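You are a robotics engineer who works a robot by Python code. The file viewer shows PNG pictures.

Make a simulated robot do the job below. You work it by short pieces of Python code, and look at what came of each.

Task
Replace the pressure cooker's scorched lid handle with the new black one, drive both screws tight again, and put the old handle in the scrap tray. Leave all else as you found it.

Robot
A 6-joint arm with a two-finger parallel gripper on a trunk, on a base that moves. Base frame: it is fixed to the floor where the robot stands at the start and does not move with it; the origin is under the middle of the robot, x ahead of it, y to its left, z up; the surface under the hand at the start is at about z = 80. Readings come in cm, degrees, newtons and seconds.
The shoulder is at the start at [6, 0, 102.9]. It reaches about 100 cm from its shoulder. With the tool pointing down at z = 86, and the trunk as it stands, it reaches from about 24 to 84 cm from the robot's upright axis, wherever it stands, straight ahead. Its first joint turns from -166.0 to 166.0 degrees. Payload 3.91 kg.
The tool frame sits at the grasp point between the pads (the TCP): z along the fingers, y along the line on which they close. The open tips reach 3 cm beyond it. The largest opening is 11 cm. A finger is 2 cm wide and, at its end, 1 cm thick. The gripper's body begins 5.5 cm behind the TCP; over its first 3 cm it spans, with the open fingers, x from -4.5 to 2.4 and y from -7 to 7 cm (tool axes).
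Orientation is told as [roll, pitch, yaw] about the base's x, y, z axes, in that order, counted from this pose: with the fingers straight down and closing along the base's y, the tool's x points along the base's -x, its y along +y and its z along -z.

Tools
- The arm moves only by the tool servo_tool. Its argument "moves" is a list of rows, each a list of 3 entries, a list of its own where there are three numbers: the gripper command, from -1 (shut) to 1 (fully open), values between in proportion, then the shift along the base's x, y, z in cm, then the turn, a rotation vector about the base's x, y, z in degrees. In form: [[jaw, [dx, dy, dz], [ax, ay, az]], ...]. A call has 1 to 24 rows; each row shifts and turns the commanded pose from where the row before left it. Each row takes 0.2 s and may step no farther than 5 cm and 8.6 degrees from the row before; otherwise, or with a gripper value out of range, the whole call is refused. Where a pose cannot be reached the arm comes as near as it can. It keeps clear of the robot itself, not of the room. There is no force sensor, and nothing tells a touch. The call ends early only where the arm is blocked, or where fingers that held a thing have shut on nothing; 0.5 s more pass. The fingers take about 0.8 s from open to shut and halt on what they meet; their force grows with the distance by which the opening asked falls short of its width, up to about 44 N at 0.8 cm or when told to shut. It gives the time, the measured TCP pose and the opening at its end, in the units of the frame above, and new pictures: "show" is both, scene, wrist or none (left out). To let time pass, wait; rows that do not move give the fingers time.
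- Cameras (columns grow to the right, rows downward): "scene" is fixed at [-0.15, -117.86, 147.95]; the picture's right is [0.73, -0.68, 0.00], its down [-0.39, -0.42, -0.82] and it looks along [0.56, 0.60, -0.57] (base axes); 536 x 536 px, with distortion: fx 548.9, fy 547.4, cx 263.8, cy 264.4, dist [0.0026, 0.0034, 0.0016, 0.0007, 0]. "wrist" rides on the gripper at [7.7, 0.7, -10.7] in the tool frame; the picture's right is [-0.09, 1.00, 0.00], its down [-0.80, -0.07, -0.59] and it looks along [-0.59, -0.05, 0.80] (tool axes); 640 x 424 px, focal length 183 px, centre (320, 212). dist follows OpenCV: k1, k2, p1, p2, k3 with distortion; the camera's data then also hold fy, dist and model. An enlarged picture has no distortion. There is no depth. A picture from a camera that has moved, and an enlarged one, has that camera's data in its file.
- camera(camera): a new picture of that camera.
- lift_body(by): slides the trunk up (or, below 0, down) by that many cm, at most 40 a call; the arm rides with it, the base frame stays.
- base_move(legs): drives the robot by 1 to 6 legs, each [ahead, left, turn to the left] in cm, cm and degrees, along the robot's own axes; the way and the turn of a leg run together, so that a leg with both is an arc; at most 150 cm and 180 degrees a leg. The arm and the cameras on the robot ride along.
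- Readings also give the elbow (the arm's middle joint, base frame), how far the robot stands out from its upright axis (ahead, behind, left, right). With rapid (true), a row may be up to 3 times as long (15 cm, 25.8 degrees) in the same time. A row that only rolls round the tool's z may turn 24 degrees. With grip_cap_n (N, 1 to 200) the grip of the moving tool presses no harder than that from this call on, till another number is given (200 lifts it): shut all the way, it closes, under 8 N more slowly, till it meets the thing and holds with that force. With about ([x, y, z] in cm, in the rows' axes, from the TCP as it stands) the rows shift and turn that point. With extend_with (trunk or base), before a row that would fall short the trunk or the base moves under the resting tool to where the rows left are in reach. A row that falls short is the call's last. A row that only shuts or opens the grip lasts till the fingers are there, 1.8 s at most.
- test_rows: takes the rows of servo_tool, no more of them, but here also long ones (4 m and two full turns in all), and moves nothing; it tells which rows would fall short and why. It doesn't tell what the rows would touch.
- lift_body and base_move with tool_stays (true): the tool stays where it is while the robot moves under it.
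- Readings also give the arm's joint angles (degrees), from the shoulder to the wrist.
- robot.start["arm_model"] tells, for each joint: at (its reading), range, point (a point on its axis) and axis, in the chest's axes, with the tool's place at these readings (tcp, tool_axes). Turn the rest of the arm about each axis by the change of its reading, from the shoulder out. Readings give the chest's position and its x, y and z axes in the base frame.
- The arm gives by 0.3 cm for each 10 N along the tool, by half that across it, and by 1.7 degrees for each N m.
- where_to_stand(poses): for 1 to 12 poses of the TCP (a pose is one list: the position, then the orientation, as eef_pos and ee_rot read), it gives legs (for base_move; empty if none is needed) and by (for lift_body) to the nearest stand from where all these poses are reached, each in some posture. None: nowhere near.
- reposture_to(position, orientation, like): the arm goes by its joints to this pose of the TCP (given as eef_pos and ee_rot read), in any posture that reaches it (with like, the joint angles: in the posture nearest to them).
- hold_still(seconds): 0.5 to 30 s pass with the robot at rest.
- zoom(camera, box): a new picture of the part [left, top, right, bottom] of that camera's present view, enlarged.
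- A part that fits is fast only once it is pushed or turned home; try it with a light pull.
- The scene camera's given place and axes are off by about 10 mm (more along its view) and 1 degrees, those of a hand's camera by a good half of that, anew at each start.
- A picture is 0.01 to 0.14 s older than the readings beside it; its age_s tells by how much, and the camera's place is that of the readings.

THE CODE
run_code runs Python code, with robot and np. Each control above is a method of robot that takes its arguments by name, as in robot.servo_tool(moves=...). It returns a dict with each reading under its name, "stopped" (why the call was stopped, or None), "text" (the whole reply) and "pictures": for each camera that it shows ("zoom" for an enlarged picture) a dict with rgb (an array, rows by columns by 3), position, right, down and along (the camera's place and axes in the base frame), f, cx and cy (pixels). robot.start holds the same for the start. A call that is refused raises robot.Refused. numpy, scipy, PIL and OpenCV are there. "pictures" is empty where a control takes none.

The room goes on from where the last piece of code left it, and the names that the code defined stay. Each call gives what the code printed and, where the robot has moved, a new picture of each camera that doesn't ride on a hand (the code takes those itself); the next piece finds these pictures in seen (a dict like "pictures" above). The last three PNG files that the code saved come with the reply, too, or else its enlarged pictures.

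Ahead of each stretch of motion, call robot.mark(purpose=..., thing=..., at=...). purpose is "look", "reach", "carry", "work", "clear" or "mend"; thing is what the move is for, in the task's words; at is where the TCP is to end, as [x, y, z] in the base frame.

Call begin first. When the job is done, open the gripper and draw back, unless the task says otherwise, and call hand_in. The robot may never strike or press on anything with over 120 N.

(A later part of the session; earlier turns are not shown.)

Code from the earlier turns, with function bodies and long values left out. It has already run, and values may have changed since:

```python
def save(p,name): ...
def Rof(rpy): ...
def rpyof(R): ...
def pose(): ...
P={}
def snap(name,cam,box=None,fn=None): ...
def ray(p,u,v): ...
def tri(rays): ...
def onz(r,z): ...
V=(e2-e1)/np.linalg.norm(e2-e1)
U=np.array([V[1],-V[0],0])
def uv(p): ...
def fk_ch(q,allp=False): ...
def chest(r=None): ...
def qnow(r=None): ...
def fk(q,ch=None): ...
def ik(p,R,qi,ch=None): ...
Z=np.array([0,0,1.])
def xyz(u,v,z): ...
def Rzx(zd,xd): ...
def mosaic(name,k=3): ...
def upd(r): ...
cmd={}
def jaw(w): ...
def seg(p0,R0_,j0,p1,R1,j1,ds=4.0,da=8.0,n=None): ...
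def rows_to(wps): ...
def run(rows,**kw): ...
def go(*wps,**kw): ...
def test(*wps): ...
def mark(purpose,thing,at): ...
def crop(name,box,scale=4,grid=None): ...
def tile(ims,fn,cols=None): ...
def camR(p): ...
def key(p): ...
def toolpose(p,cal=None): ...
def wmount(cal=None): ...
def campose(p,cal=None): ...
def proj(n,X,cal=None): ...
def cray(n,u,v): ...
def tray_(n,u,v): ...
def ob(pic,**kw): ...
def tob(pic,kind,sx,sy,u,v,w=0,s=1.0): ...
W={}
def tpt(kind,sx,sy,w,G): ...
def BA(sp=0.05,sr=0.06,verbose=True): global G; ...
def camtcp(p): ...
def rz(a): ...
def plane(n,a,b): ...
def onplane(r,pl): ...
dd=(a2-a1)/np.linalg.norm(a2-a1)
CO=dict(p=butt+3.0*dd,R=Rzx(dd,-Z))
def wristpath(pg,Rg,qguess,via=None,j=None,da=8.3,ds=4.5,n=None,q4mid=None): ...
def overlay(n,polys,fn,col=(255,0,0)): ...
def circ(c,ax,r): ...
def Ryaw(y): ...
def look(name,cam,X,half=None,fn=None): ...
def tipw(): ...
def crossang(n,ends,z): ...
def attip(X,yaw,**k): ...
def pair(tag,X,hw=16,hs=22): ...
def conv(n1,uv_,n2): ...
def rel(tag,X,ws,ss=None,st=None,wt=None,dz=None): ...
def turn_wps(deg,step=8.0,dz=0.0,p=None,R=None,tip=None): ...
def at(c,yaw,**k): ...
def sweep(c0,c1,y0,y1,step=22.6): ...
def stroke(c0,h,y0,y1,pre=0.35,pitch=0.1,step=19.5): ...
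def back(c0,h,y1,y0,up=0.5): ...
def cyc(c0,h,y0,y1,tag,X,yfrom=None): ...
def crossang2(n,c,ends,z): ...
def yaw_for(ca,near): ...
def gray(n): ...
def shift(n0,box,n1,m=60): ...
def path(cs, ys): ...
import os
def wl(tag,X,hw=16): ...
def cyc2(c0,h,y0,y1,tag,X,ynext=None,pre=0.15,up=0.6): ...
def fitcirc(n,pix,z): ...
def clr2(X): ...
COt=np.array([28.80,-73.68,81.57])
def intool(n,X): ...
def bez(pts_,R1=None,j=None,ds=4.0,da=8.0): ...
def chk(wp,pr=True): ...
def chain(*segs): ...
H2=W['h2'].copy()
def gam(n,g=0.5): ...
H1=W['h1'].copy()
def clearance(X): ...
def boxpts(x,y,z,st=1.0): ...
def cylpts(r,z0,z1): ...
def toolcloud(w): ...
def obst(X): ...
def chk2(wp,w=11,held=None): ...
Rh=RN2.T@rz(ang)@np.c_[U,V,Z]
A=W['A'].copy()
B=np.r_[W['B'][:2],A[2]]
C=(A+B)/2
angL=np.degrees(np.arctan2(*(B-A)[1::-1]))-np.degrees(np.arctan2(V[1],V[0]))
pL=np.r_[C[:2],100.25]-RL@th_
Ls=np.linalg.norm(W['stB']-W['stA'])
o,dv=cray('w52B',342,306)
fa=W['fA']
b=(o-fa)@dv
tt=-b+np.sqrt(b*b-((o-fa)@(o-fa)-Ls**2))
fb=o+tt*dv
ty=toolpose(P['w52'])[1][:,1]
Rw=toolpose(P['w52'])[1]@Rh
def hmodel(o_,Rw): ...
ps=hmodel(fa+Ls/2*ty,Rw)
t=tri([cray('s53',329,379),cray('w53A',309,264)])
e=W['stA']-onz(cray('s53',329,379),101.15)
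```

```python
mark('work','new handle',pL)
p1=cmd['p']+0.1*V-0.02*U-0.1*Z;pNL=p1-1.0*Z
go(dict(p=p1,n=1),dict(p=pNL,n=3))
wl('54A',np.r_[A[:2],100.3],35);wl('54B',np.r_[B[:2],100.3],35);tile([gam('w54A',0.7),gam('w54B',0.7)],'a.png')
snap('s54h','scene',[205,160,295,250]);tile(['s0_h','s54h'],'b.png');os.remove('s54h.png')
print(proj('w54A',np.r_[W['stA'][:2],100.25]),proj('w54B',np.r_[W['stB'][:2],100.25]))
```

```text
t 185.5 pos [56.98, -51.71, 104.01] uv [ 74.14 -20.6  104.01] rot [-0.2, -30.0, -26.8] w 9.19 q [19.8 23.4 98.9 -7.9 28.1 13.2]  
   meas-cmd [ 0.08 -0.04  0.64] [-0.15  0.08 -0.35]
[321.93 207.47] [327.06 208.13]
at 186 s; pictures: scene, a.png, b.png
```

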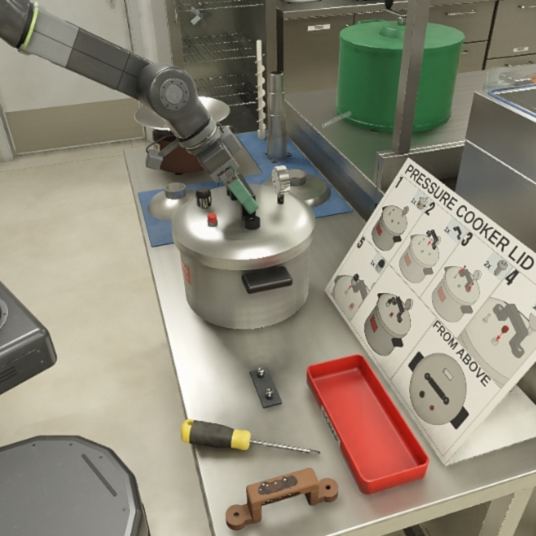

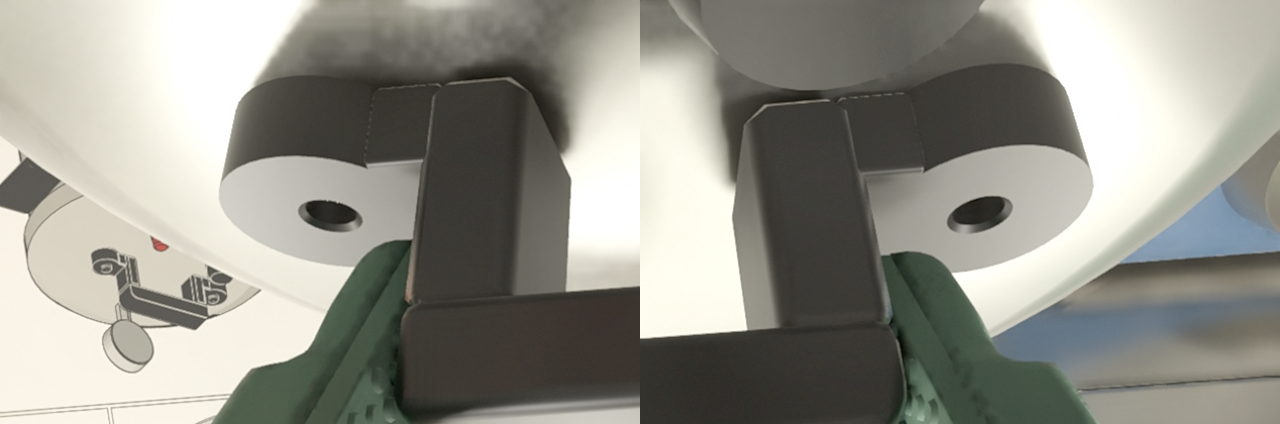

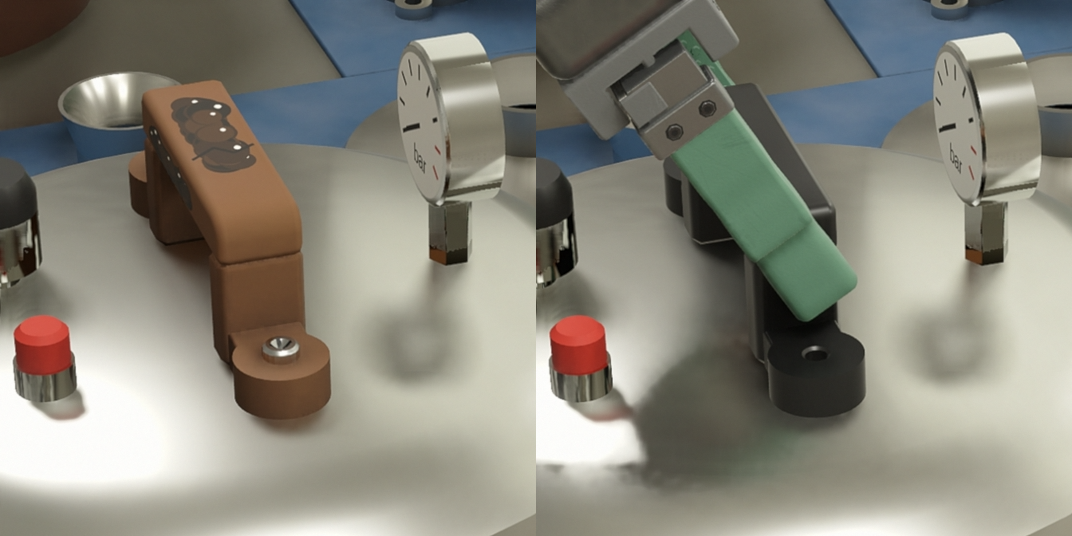

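```python
mark('clear','new handle',pL+5*Z)
go(dict(j=1.0),dict(p=pNL+5.3*Z-0.8*U,n=2))
HANDLE_ON=True
snap('s55h','scene',[205,160,295,250]);look('s55','scene',A+0.5*Z,22);tile(['s0_h','s55h','s8','s55'],'b.png',2);os.remove('s55h.png');os.remove('s55.png')
look('w55','wrist',np.r_[C[:2],101],80)
print(P['s55']['cx'],P['s55']['cy'],P['s8']['cx'],P['s8']['cy'],uv(W['SA']),uv(W['SB']))
OFF=np.array([0.17,0.05,0.25])
wp=bez([xyz(71,-42,113),xyz(70.8,-47,108),xyz(70.8,-44.5,96)],R1=Ryaw(63.3),j=jaw(2.6),ds=4.6,da=12)
wp=wp+[dict(p=W['SA']+9.5*Z-OFF-0.3*V,R=Ryaw(63.3),n=1),dict(p=W['SA']+3.6*Z-OFF,R=Ryaw(63.3),n=2)]
chk2(wp,w=7)
```

```text
t 187.7 pos [56.31, -51.51, 108.9] uv [ 73.45 -20.73 108.9 ] rot [-0.1, -30.1, -26.2] w 10.95 q [19.8 18.4 95.5 -5.8 36.3 10.4]  
   meas-cmd [ 0.12 -0.2   0.23] [-0.12 -0.05  0.3 ]
411.3 869.1 411.3 869.1 [ 70.78 -43.88  81.99] [ 70.76 -48.65  81.98]
[ 72.8  -24.9  109.45] [ 27.  19.  91.   4.  43. -14.]  tool handle 2.4 arm handle 22.0 
[ 72.36 -29.23 110.01] [ 34.  20.  87.  10.  51. -35.]  tool handle 3.4 arm handle 23.3 
[ 71.93 -33.6  110.21] [ 40.  23.  82.  12.  59. -52.]  tool handle 5.5 arm handle 25.0 
[ 71.51 -37.95 109.79] [ 45.  26.  77.  12.  65. -68.]  tool pot 8.3 arm handle 26.7 
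[ 71.14 -41.98 108.15] [ 49.  30.  74.  10.  69. -82.]  tool pot 9.0 arm handle 27.5 
[ 70.9  -44.54 104.69] [ 50.  34.  73.   8.  68. -94.]  tool pot 8.7 arm handle 26.3 
[ 70.81 -45.08 100.35] [  50.   38.   75.    4.   65. -103.]  tool pot 7.2 arm pot 22.5 
[ 70.8 -44.5  96. ] [  48.   42.   77.    0.   61. -111.]  tool pot 6.0 arm pot 17.9 
[ 70.65 -44.3   91.24] [  47.   46.   80.    0.   55. -111.]  tool pot 3.2 arm pot 13.8 
[ 70.65 -44.    85.34] [  47.   51.   81.    0.   48. -110.]  tool pot 2.1 arm pot 9.3
at 188 s; pictures: scene, b.png, w55.png
```

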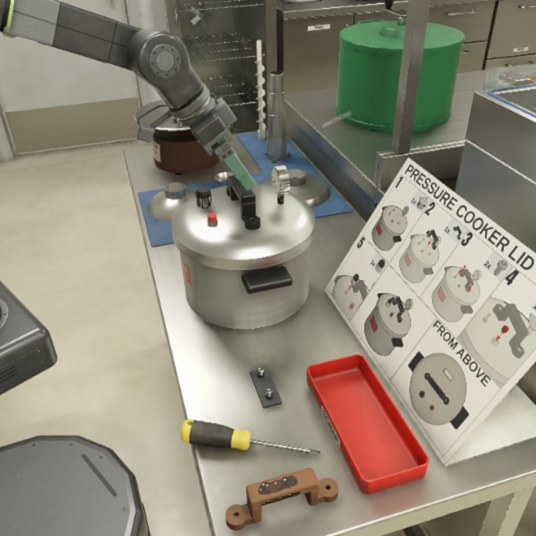

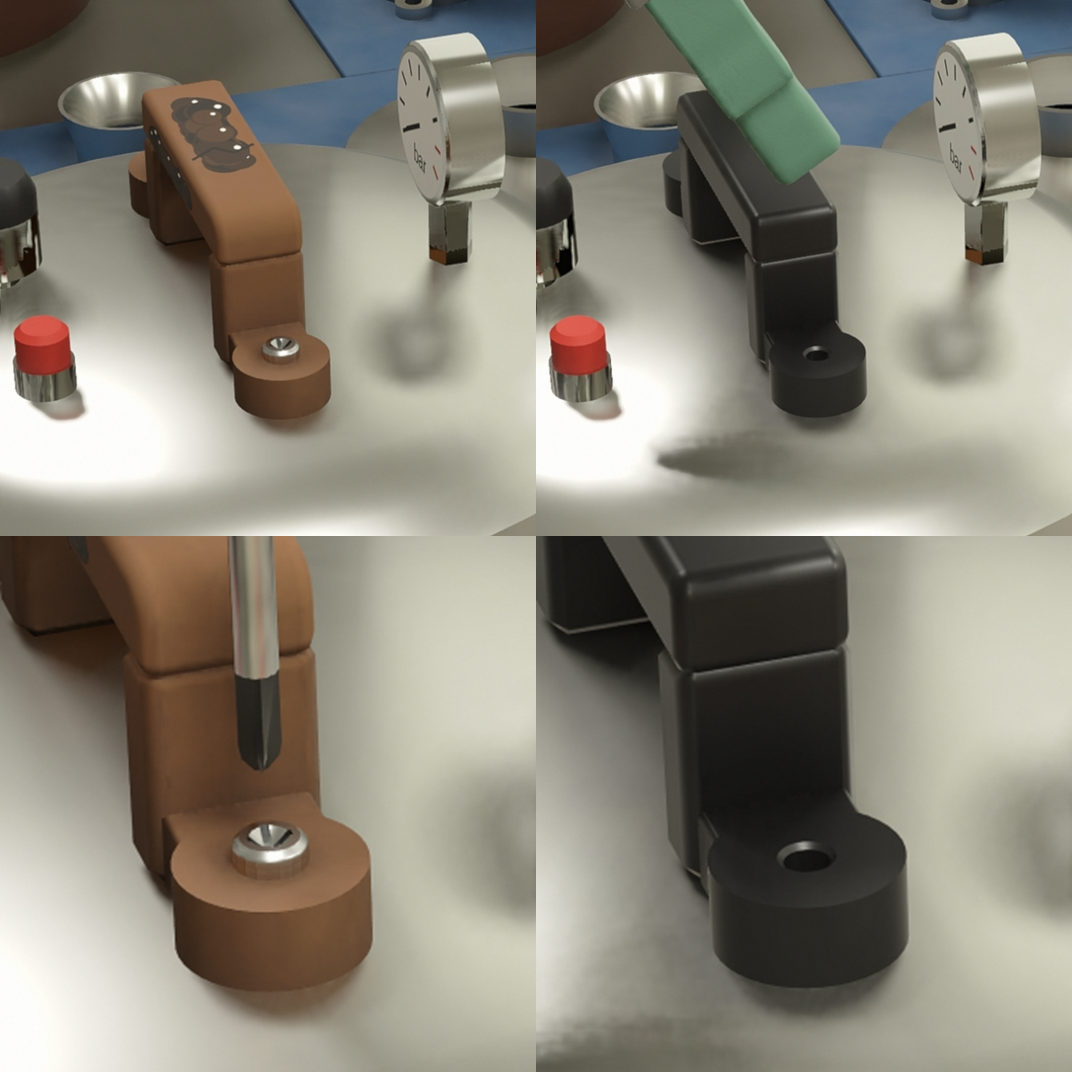

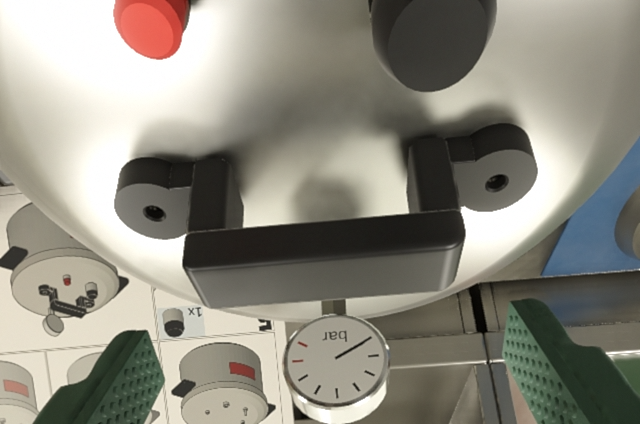

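```python
wp=bez([xyz(71.5,-36,116),xyz(70.8,-49,108),xyz(70.8,-44.5,96)],R1=Ryaw(63.3),j=jaw(2.6),ds=4.8,da=12)
wp=wp+[dict(p=W['SA']+9.5*Z-OFF-0.3*V,R=Ryaw(63.3),n=1),dict(p=W['SA']+3.6*Z-OFF,R=Ryaw(63.3),n=2)]
m=[min(obst(x['p']+toolcloud(w)@x['R'].T).values()) for x,w in zip(wp,[11,11,11,9,7,5,3,3,3,3,3,3])];print(np.round(m,1))
if min(m)>1.8:
    mark('reach','near screw',W['SA']+2.4*Z)
    go(*wp,rapid=True);pair('56',H2+0.5*Z,hw=35,hs=30)
```

```text
[3.3 4.7 6.  8.7 9.1 8.8 7.3 6.  3.2 2.1]
t 190.7 pos [43.37, -71.12, 85.76] uv [ 70.7  -44.06  85.76] rot [0.5, -0.1, 63.4] w 2.56 q [  47.2   50.8   81.1   -0.1   48.4 -110.4]  
   meas-cmd [ 0.01 -0.07  0.42] [0.31 0.4  0.1 ]
camtcp-cmd [ 0.12 -0.07  0.18]
at 191 s; pictures: scene, pair56.png
```

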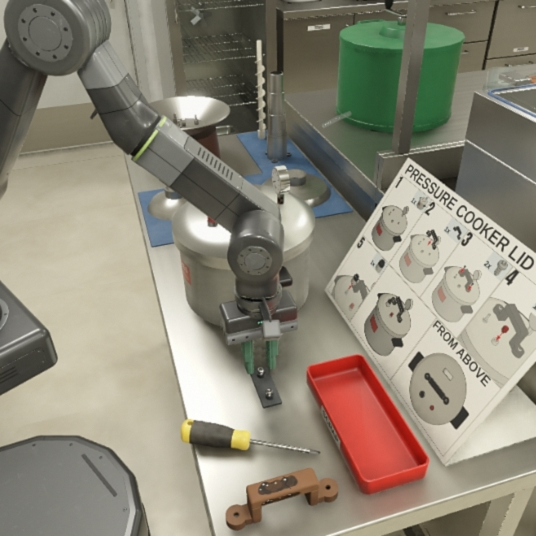

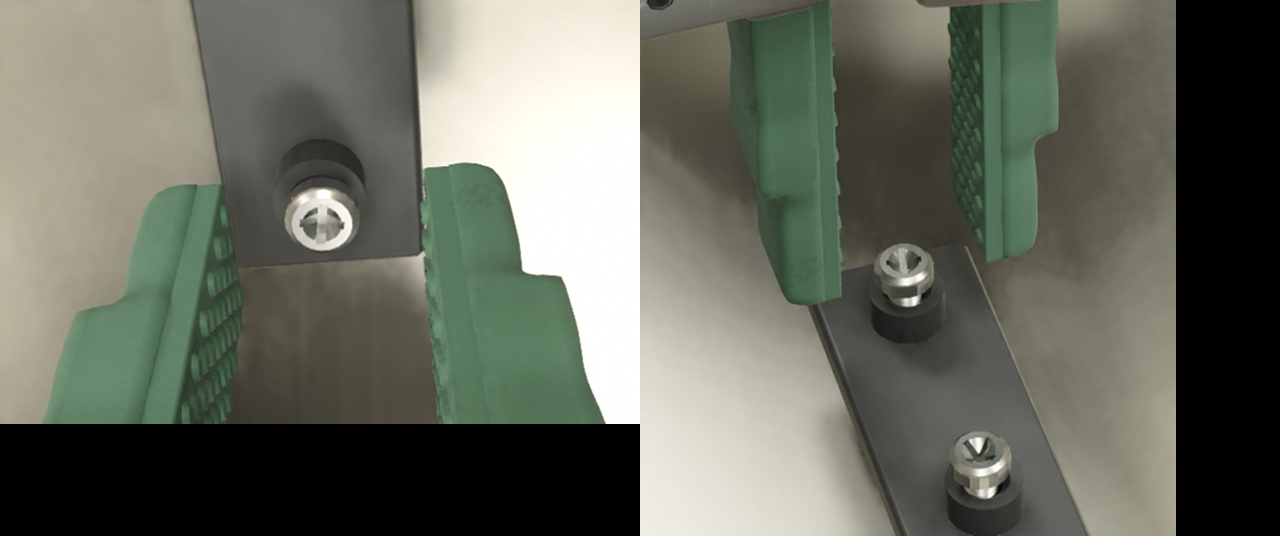

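```python
ob('w56',SA=(321.5,223,1.5))
for a in [(1,1,201,298),(1,-1,347,261)]: tob('s56','f',*a,w=2.58,s=2)
BA(sp=0.1,sr=0.08,verbose=False)
tt=intool('w56',W['SA']);print(tt)
pG=cmd['p']+cmd['R']@(tt-[0,0,2.38])
go(dict(p=pG,n=2),dict(j=-1),grip_cap_n=18)
HA=np.r_[W['stA'][:2],100.25]
mark('carry','near screw',HA+3.3*Z)
go(dict(p=pG+2*Z,n=2));pair('57',H2+1.8*Z,hw=35,hs=30)
```

```text
rms 0.4765652460890621 w [-0.02  0.25  0.35 -0.09  0.06 -0.02] +- [0.03 0.02 0.07 0.04 0.06 0.08] 
s [ 1.3  -0.52 -0.08  0.74  1.16 -0.62] +- [0.11 0.12 0.16 0.08 0.07 0.07] 
G [ 2.32  2.53  4.6  -6.46  0.95  0.1   2.96]
big ('w29h', 'red', 452, 360, 1.0) [0.5 2.4]
big ('m1', 'f', -1, -1, 11, 763, 615, 1.5) [0.98 2.58]
[-0.14 -0.12  3.63]
t 193.0 pos [43.44, -71.11, 84.53] uv [ 70.75 -44.02  84.53] rot [0.2, -0.1, 63.5] w 0.93 q [  47.1   52.    81.2    0.    46.9 -110.4]  
   meas-cmd [-0.09 -0.13  0.43] [0.18 0.13 0.2 ]
t 193.8 pos [43.38, -70.95, 86.47] uv [ 70.63 -43.9   86.47] rot [0.2, -0.1, 63.5] w 0.93 q [  47.    50.    81.    -0.1   49.1 -110.3]  
   meas-cmd [-0.15  0.03  0.37] [0.18 0.13 0.2 ]
camtcp-cmd [0.08 0.01 0.17]
at 194 s; pictures: scene, pair57.png
```

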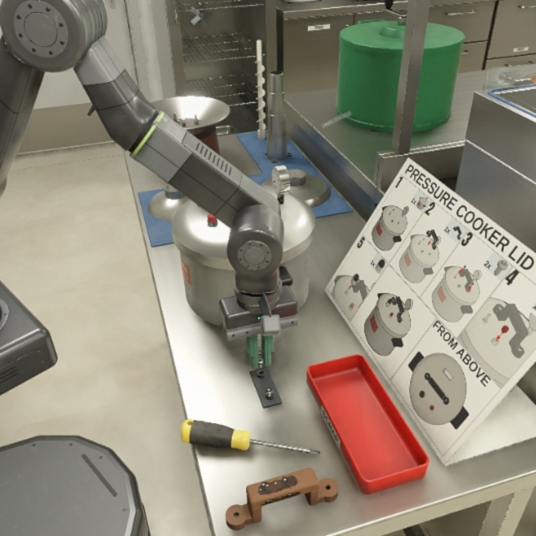

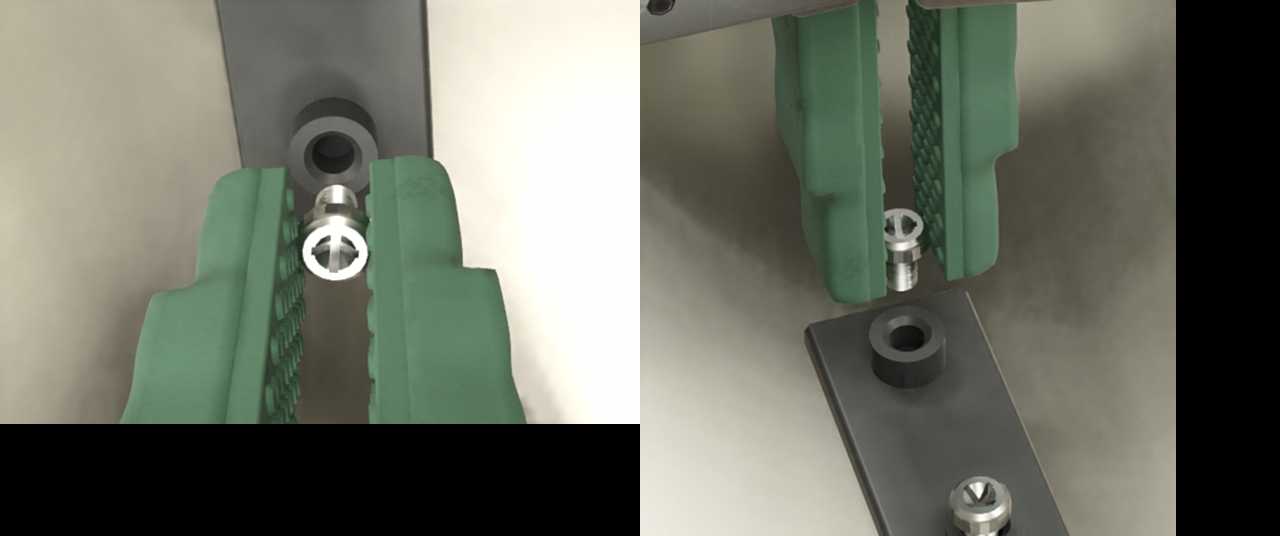

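```python
print(tri([tray_('w57',335.5,253),tray_('s57',261.5,225)]))
OFF=np.array([0.15,-0.08,0.25])
wp=bez([xyz(70.8,-46,104),xyz(73,-43,109),HA+5.6*Z-0.4*V-OFF],ds=4.6)+[dict(p=HA+4.3*Z-OFF,R=cmd['R'],n=2)]
m=[min(obst(x['p']+toolcloud(1)@x['R'].T).values()) for x in wp];print(np.round(m,1))
if min(m[:-2])>1.8:
    go(*wp);pair('58',HA+0.8*Z,hw=35,hs=30);tile([gam('w58',.6),gam('s58',.6)],'pair58.png')
```

```text
(array([ 0.06, -0.06,  2.24]), [0.1, 0.1])
[2.7 5.9 6.  7.  6.9 5.9 4.  1.2 0.6]
t 196.2 pos [54.57, -57.83, 104.56] uv [ 74.73 -27.15 104.56] rot [0.2, 0.0, 63.5] w 0.93 q [ 28.3  33.7  74.9   0.   71.5 -91.6]  
   meas-cmd [-0.01 -0.11  0.26] [0.09 0.18 0.2 ]
camtcp-cmd [ 0.12 -0.04  0.34]
at 196 s; pictures: scene, pair58.png
```

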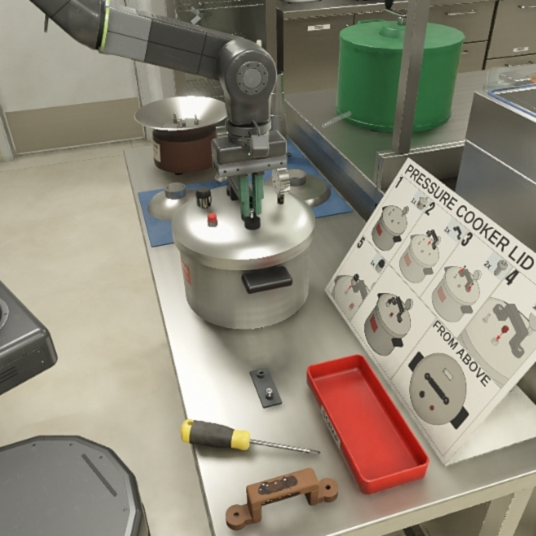

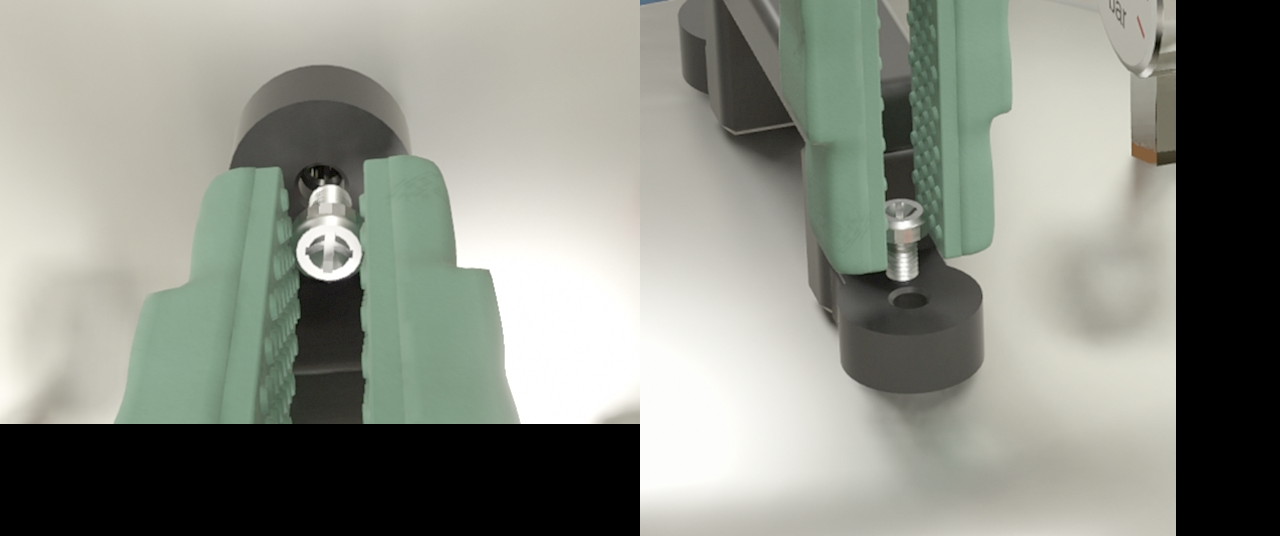

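```python
d=rel('58',HA,(321.5,188),(269,297),(264,210.5),wt=(328.5,253))
d2=rel('58',HA,(321.5,188),(269,297),(263,274),wt=(330.5,203))
dxy=0.85*np.r_[(0.4*d+0.6*d2)[:2],0]
if np.linalg.norm(dxy)<0.4:
    p1=cmd['p']-dxy-(d[2]-1.4-0.15)*Z;pIA=p1-(0.15+0.52)*Z
    go(dict(p=p1,n=1),dict(p=pIA,n=2));pair('59',HA+0.8*Z,hw=35,hs=30);tile([gam('w59',.6),gam('s59',.6)],'pair59.png');print(proj('s59',W['A2']))
```

```text
wt [328.5 253. ] tip-target [-0.12 -0.01  1.95] res [-2.17 -0.6  -3.13 -0.33]
wt [330.5 203. ] tip-target [-0.14  0.02  0.56] res [-0.81 -0.22 -1.1  -0.1 ]
t 197.0 pos [54.71, -57.7, 103.56] uv [ 74.8  -26.97 103.56] rot [0.2, -0.1, 63.5] w 1.0 q [ 28.2  34.5  75.6   0.   70.  -91.6]  
   meas-cmd [0.02 0.02 0.33] [0.18 0.13 0.2 ]
camtcp-cmd [-0.03  0.08  0.2 ]
[269.13 261.29]
at 197 s; pictures: scene, pair59.png
```

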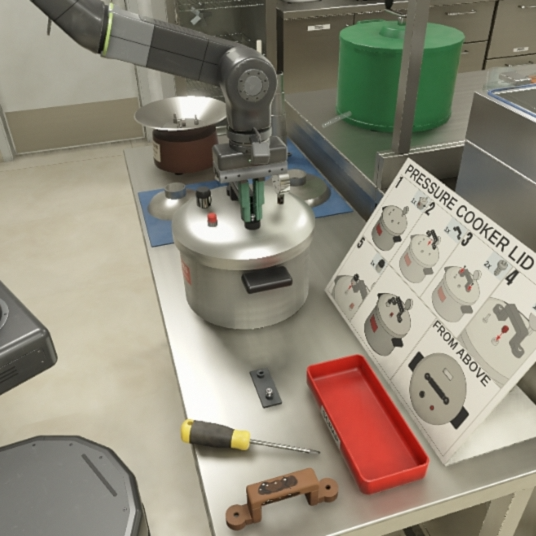

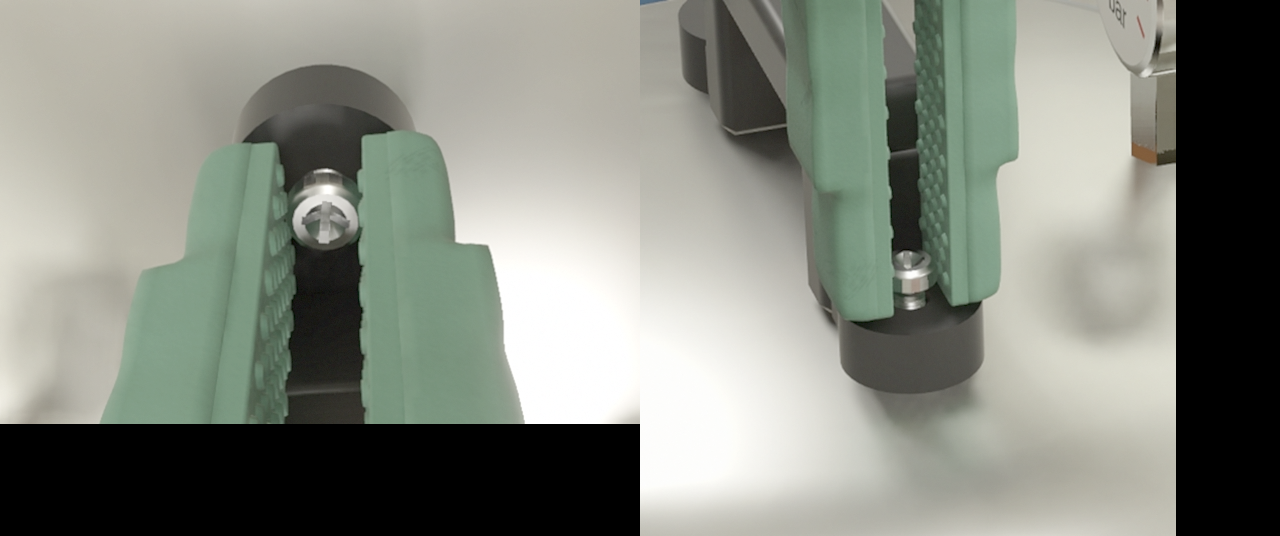

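```python
mark('clear','near screw',pIA+2.5*Z)
go(dict(j=jaw(2.6)),dict(p=pIA+2.5*Z-0.2*V,n=1));pair('60',HA+0.8*Z,hw=35,hs=30)
OFF=np.array([0.12,-0.12,0.33])
wp=bez([xyz(73,-43,110),xyz(70.8,-50,106),W['SB']+7*Z-OFF],R1=-138,ds=4.6,da=15)+[dict(p=W['SB']+3.6*Z-OFF,R=Ryaw(-74.7),n=2)]
m=[min(obst(x['p']+toolcloud(2.6)@x['R'].T).values()) for x in wp];print(np.round(m,1))
if min(m)>1.8:
    mark('reach','far screw',W['SB']+2.4*Z)
    go(*wp,rapid=True);pair('61',H1+0.5*Z,hw=35,hs=30)
```

```text
t 198.2 pos [54.63, -57.92, 105.96] uv [ 74.83 -27.21 105.96] rot [0.2, -0.1, 63.5] w 2.57 q [ 28.4  33.1  73.7   0.   73.3 -91.7]  
   meas-cmd [ 0.03 -0.02  0.23] [0.18 0.13 0.2 ]
camtcp-cmd [0.17 0.13 0.17]
[4.1 5.1 6.8 7.7 8.9 8.5 8.4 8.1 6.2 5.6 2.3]
t 201.1 pos [41.16, -75.18, 85.6] uv [ 70.55 -48.68  85.6 ] rot [0.0, 0.0, -74.7] w 2.57 q [51.6 52.7 76.9 -0.1 50.3 23.4]  
   meas-cmd [-0.08 -0.05  0.34] [-0.  0.  0.]
camtcp-cmd [-0.02 -0.06  0.25]
at 201 s; pictures: scene, pair60.png, pair61.png
```

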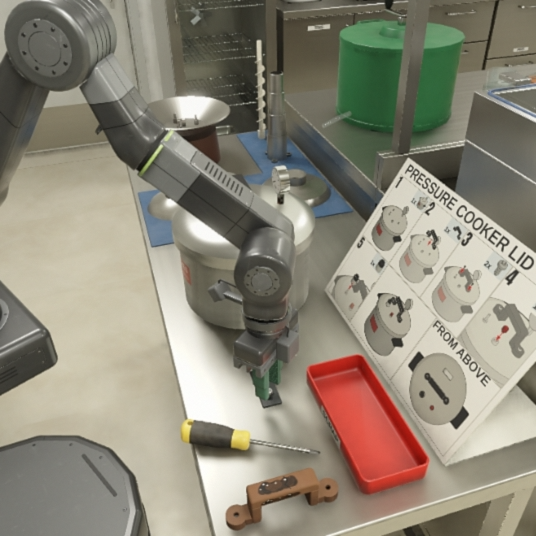

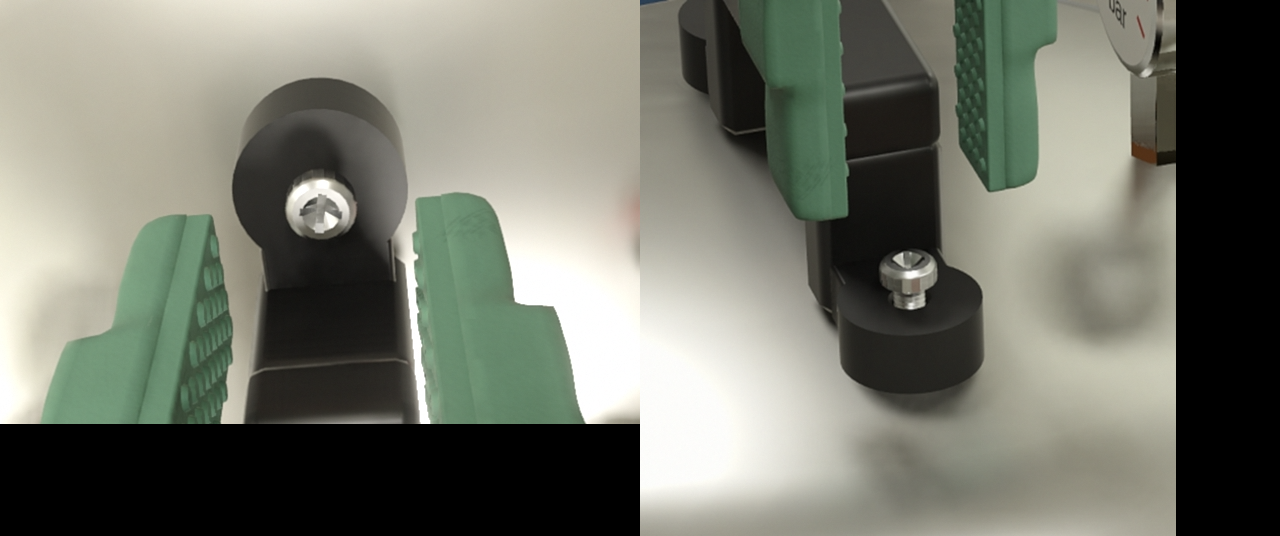

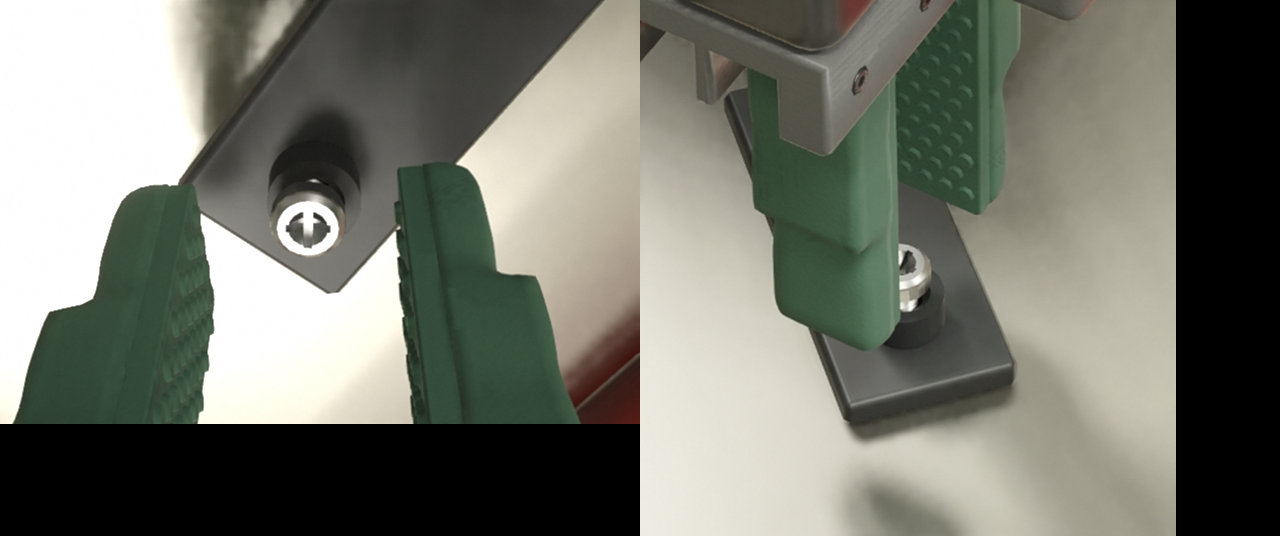

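```python
ob('w61',SB=(308,229,1.5));tob('s61','f',-1,1,338,213,w=2.58,s=2);tob('s61','b2',-1,-1,220.5,80,s=1.5)
ob('w60',A3=(321,213,1.5));ob('s60',A3=(268,260.5,1.5))
BA(sp=0.1,sr=0.08,verbose=False)
tt=intool('w61',W['SB']);print(tt,uv(W['A3']))
pG=cmd['p']+cmd['R']@(tt-[0,0,2.42])
go(dict(p=pG,n=2),dict(j=-1),grip_cap_n=18)
HB=np.r_[W['stB'][:2],100.25]
mark('carry','far screw',HB+3.3*Z)
go(dict(p=pG+2*Z,n=2));pair('62',H1+1.8*Z,hw=35,hs=30)
```

```text
rms 0.47362688197000175 w [-0.01  0.25  0.35 -0.09  0.05 -0.01] +- [0.03 0.02 0.07 0.04 0.06 0.08] 
s [ 1.28 -0.48 -0.09  0.73  1.15 -0.64] +- [0.11 0.12 0.16 0.08 0.07 0.07] 
G [ 2.33  2.53  4.6  -6.47  0.95  0.1   2.96]
big ('w29h', 'red', 452, 360, 1.0) [0.51 2.38]
big ('m1', 'f', -1, -1, 11, 763, 615, 1.5) [1.03 2.64]
[-0.13  0.07  3.44] [ 74.84 -27.12 101.19]
t 203.2 pos [41.36, -75.21, 84.5] uv [ 70.74 -48.61  84.5 ] rot [0.0, 0.1, -74.7] w 0.96 q [51.7 53.8 76.7 -0.1 49.5 23.3]  
   meas-cmd [0.01 0.03 0.26] [0.1  0.03 0.  ]
t 204.0 pos [41.23, -75.38, 86.58] uv [ 70.7  -48.83  86.58] rot [0.0, 0.1, -74.7] w 0.96 q [51.7 52.  76.2 -0.1 51.7 23.3]  
   meas-cmd [-0.12 -0.14  0.34] [0.1  0.03 0.  ]
camtcp-cmd [-0.01 -0.18  0.14]
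at 204 s; pictures: scene, pair62.png
```

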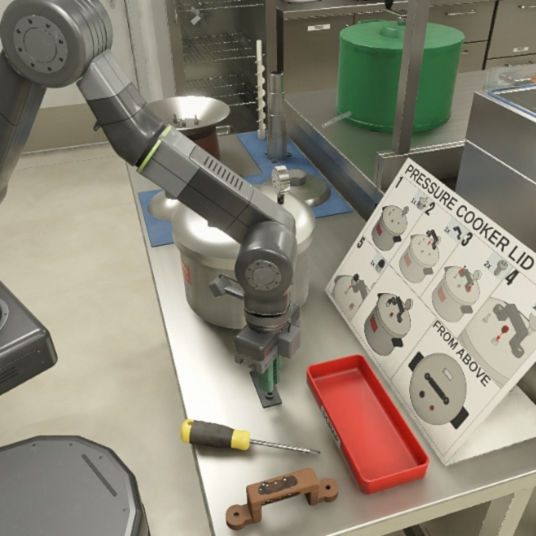

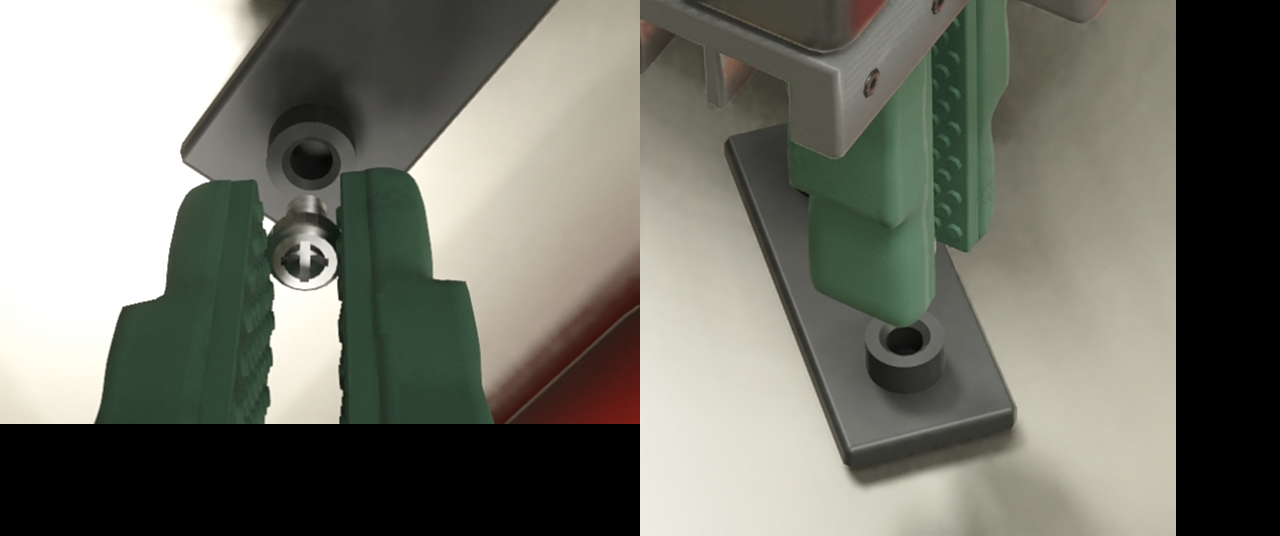

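```python
OFF=np.array([0.12,-0.05,0.2])
wp=bez([xyz(70.8,-50,108),xyz(72,-46,114),xyz(74.9,-12.5,114),HB+8*Z+0.4*V-OFF],R1=-42,ds=4.7)+[dict(p=HB+4.4*Z-OFF,R=Ryaw(-116.7),n=2)]
m=[min(obst(x['p']+np.r_[toolcloud(1),[[0,0,3.8]]]@x['R'].T).values()) for x in wp];print(np.round(m,1))
if min(m[:-2])>1.8:
    go(*wp);pair('63',HB+0.8*Z,hw=35,hs=30);tile([gam('w63',.6),gam('s63',.6)],'pair63.png')
```

```text
[6.2 8.7 9.2 9.5 9.9 9.6 8.9 6.1 4.2 3.9 3.1 1.8 0.8]
t 207.3 pos [60.43, -46.44, 104.94] uv [ 74.85 -14.34 104.94] rot [-0.1, 0.2, -116.4] w 0.96 q [ 14.5  33.3  75.1   0.2  71.5 102.1]  
   meas-cmd [0.11 0.05 0.49] [0.22 0.   0.3 ]
camtcp-cmd [ 0.17 -0.02  0.31]
at 207 s; pictures: scene, pair63.png
```

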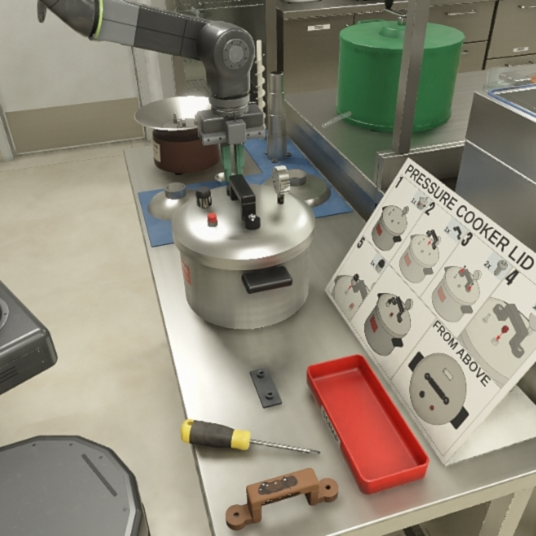

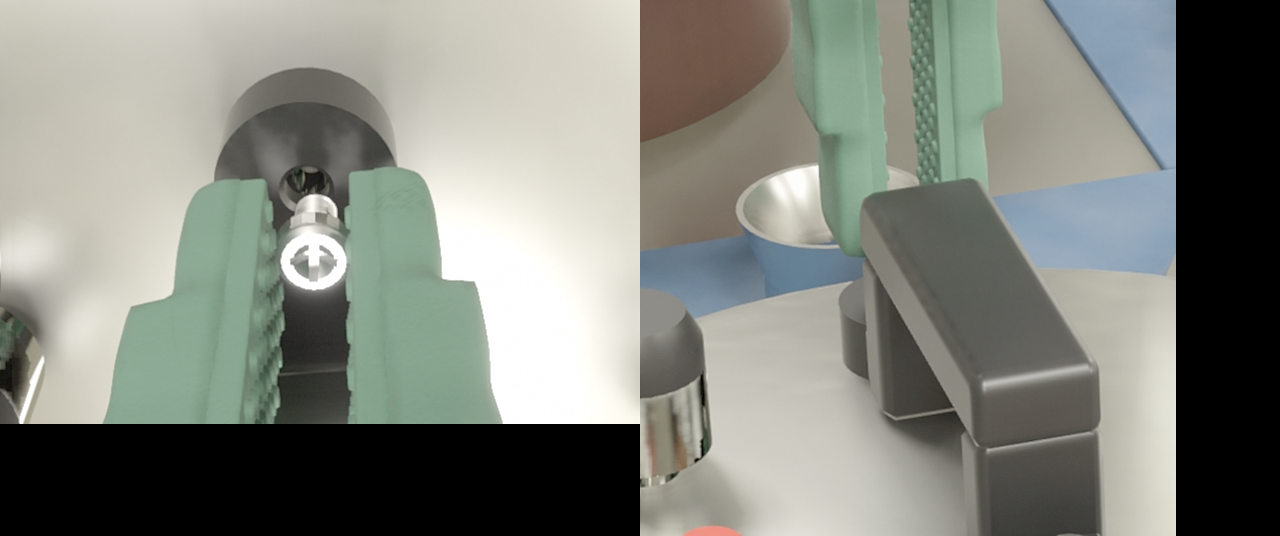

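```python
zt_=104.83
hole=onz(tray_('w63',306,189),zt_-100.25);tipb=onz(tray_('w63',316,212),3.75);hd=onz(tray_('w63',313.5,262),2.35);print(hole,tipb,hd)
e=hole-(0.6*tipb+0.4*(hd+[0,0,1.4]));print(e)
if np.hypot(e[0],e[1])<0.4:
    p1=cmd['p']+cmd['R']@(e*[0.8,0.8,1])+0.15*Z;pIB=p1-(0.15+0.52)*Z
    go(dict(p=p1,n=1),dict(p=pIB,n=2));pair('64',HB+0.8*Z,hw=35,hs=30);tile([gam('w64',.6),gam('s64',.6)],'pair64.png')
```

```text
[-0.08 -0.15  4.58] [-0.03  0.02  3.75] [-0.02  0.01  2.35]
[-0.05 -0.16  0.83]
t 208.2 pos [60.43, -46.62, 103.57] uv [ 74.93 -14.51 103.57] rot [-0.1, 0.2, -116.4] w 0.96 q [ 14.5  34.   76.3   0.2  69.6 102. ]  
   meas-cmd [ 0.24 -0.16  0.47] [0.22 0.   0.3 ]
camtcp-cmd [ 0.31 -0.    0.48]
at 208 s; pictures: scene, pair64.png
```

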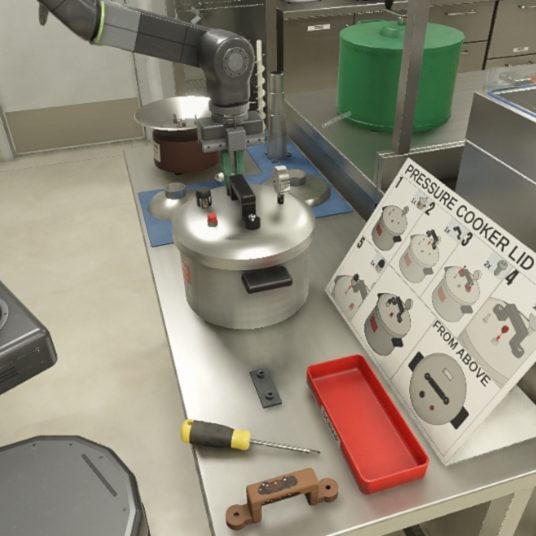

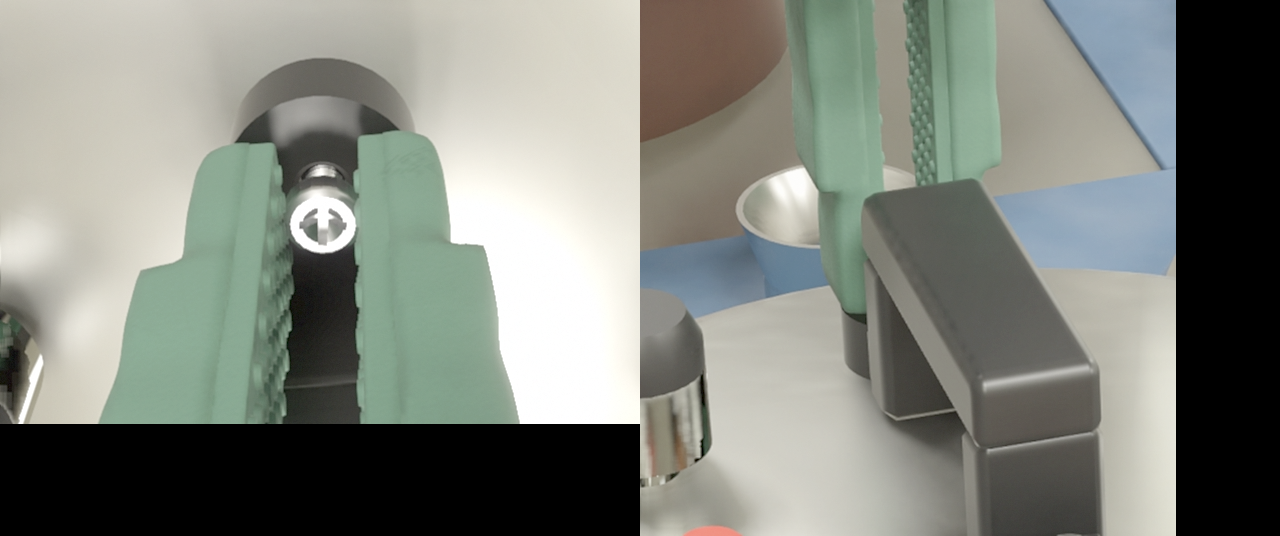

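```python
mark('clear','far screw',pIB+2.5*Z)
go(dict(j=jaw(2.6)),dict(p=pIB+2.5*Z+0.2*V,n=1));pair('65',HB+0.8*Z,hw=35,hs=30)
snap('s65d','scene',[180,370,330,520]);print(shift('s4',(440,270,505,305),'s65d',20),shift('s4',(150,195,270,295),'s65d',20))
cmd['p']=cmd['p']+np.array([0.1,-0.05,0.35])
wp=chain(dict(p=cmd['p']+3.0*Z,n=1),lambda:wristpath(COt+3.0*Z-0.4*dd,CO['R'],[68,75,117,-15,-99,-3],via=xyz(60,-45,121),da=10,ds=4.8,j=jaw(5.2)))
chk2(wp,w=5.2);test(*wp)
```

```text
t 209.5 pos [60.41, -46.22, 105.71] uv [ 74.73 -14.16 105.71] rot [-0.2, 0.2, -117.0] w 2.58 q [ 14.3  32.6  74.5   0.2  72.9 102.8]  
   meas-cmd [0.13 0.07 0.11] [ 0.27  0.09 -0.3 ]
camtcp-cmd [0.22 0.01 0.11]
[2.23 0.91 0.96] [ 2.27 -0.24  0.98]
[ 74.76 -14.28 108.95] [ 14.  31.  72.   0.  77. 103.]  tool handle 2.6 arm gauge 21.4 
[ 73.06 -17.82 110.2 ] [18. 24. 80. -1. 67. 96.]  tool handle 3.7 arm handle 23.0 
[ 71.44 -21.24 111.13] [21. 18. 88. -2. 56. 90.]  tool valves 4.8 arm handle 24.2 
[ 69.88 -24.59 111.72] [25. 14. 95. -3. 46. 84.]  tool handle 6.1 arm valves 25.0 
[ 68.35 -27.89 111.94] [ 29.  10. 101.  -4.  35.  77.]  tool valves 7.0 arm valves 25.7 
[ 66.86 -31.15 111.76] [ 33.   7. 108.  -5.  23.  70.]  tool handle 8.7 arm valves 26.1 
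[ 65.41 -34.39 111.08] [ 38.   7. 113.  -6.  10.  62.]  tool pot 9.8 arm valves 26.0 
[ 64.01 -37.61 109.82] [ 43.   9. 118.  -7.  -3.  54.]  tool pot 11.1 arm pot 25.0 
[ 62.66 -40.79 107.8 ] [ 48.  13. 123.  -8. -17.  45.]  tool pot 11.7 arm pot 23.8 
[ 61.41 -43.86 104.89] [ 54.  20. 126. -10. -33.  36.]  tool pot 11.6 arm pot 22.7 
[ 60.4  -46.48 101.35] [ 59.  29. 128. -11. -48.  27.]  tool pot 11.0 arm pot 22.1 
[ 59.65 -48.61  97.43] [ 62.  40. 128. -12. -62.  19.]  tool pot 11.5 arm pot 22.0 
[ 59.1  -50.3   93.28] [ 65.  51. 127. -14. -75.  11.]  tool table 8.8 arm table 20.5 
[ 58.72 -51.65  88.98] [ 68.  62. 123. -15. -87.   4.]  tool table 7.2 arm table 17.1 
[ 58.47 -52.71  84.59] [ 69.  73. 119. -16. -98.  -3.]  tool table 3.0 arm table 14.5 
every row is in reach
at 210 s; pictures: scene, pair65.png, s65d.png
```

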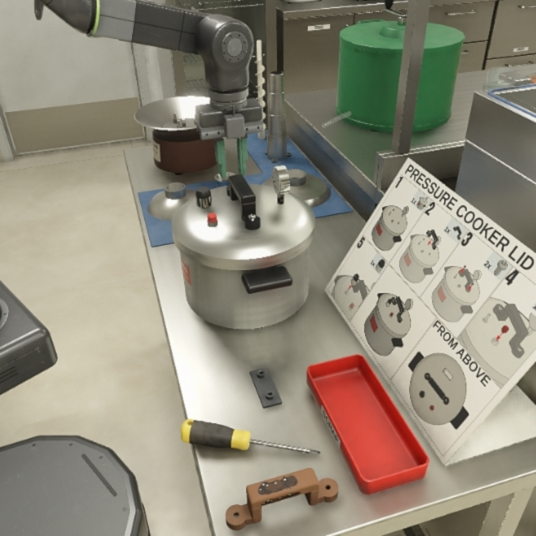

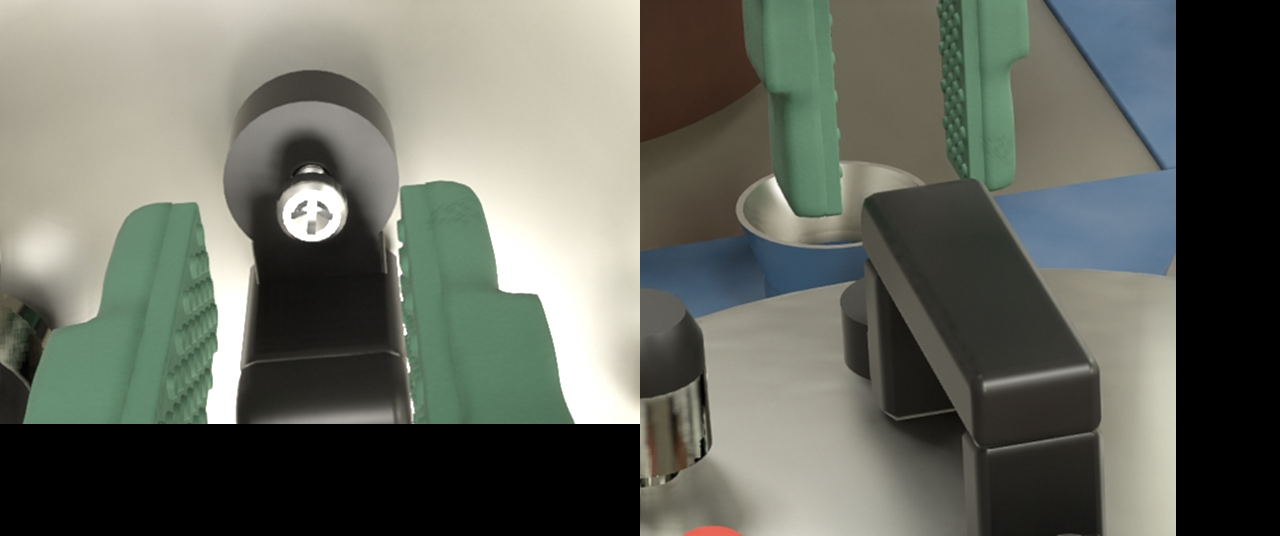

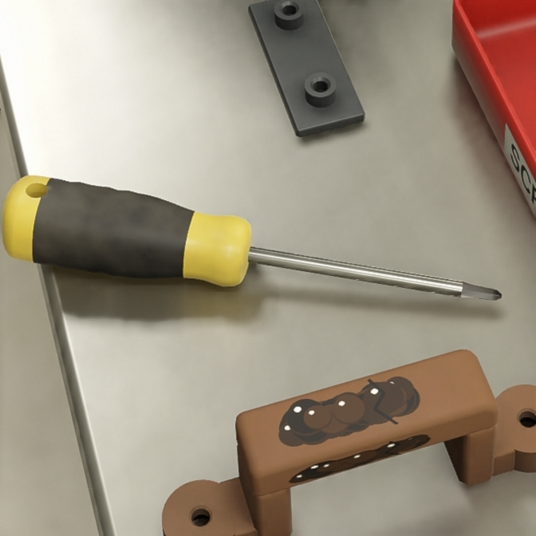

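```python
mark('reach','screwdriver',COt)
go(*wp,rapid=True)
p=snap('w66','wrist',[200,100,440,260]);print(camtcp(p)[0]-cmd['p']);snap('s66','scene',[100,340,260,500])
print(shift('s5',(105,225,165,305),'s66',20),shift('s5',(350,180,410,245),'s66',20),shift('w5',(200,150,380,295),'w66',30))
```

```text
t 213.7 pos [28.88, -73.34, 84.59] uv [ 58.75 -52.55  84.59] rot [3.2, -86.7, -56.4] w 5.16 q [ 68.4  72.9 118.7 -15.1 -98.   -2.9]  
   meas-cmd [ 0.32  0.02 -0.  ] [ 0.14 -0.12  0.13]
[ 0.28 -0.01 -0.08]
[11.23  2.1   0.99] [9.34 0.86 1.  ] [-4.71 11.    0.83]
at 214 s; pictures: scene, w66.png, s66.png
```

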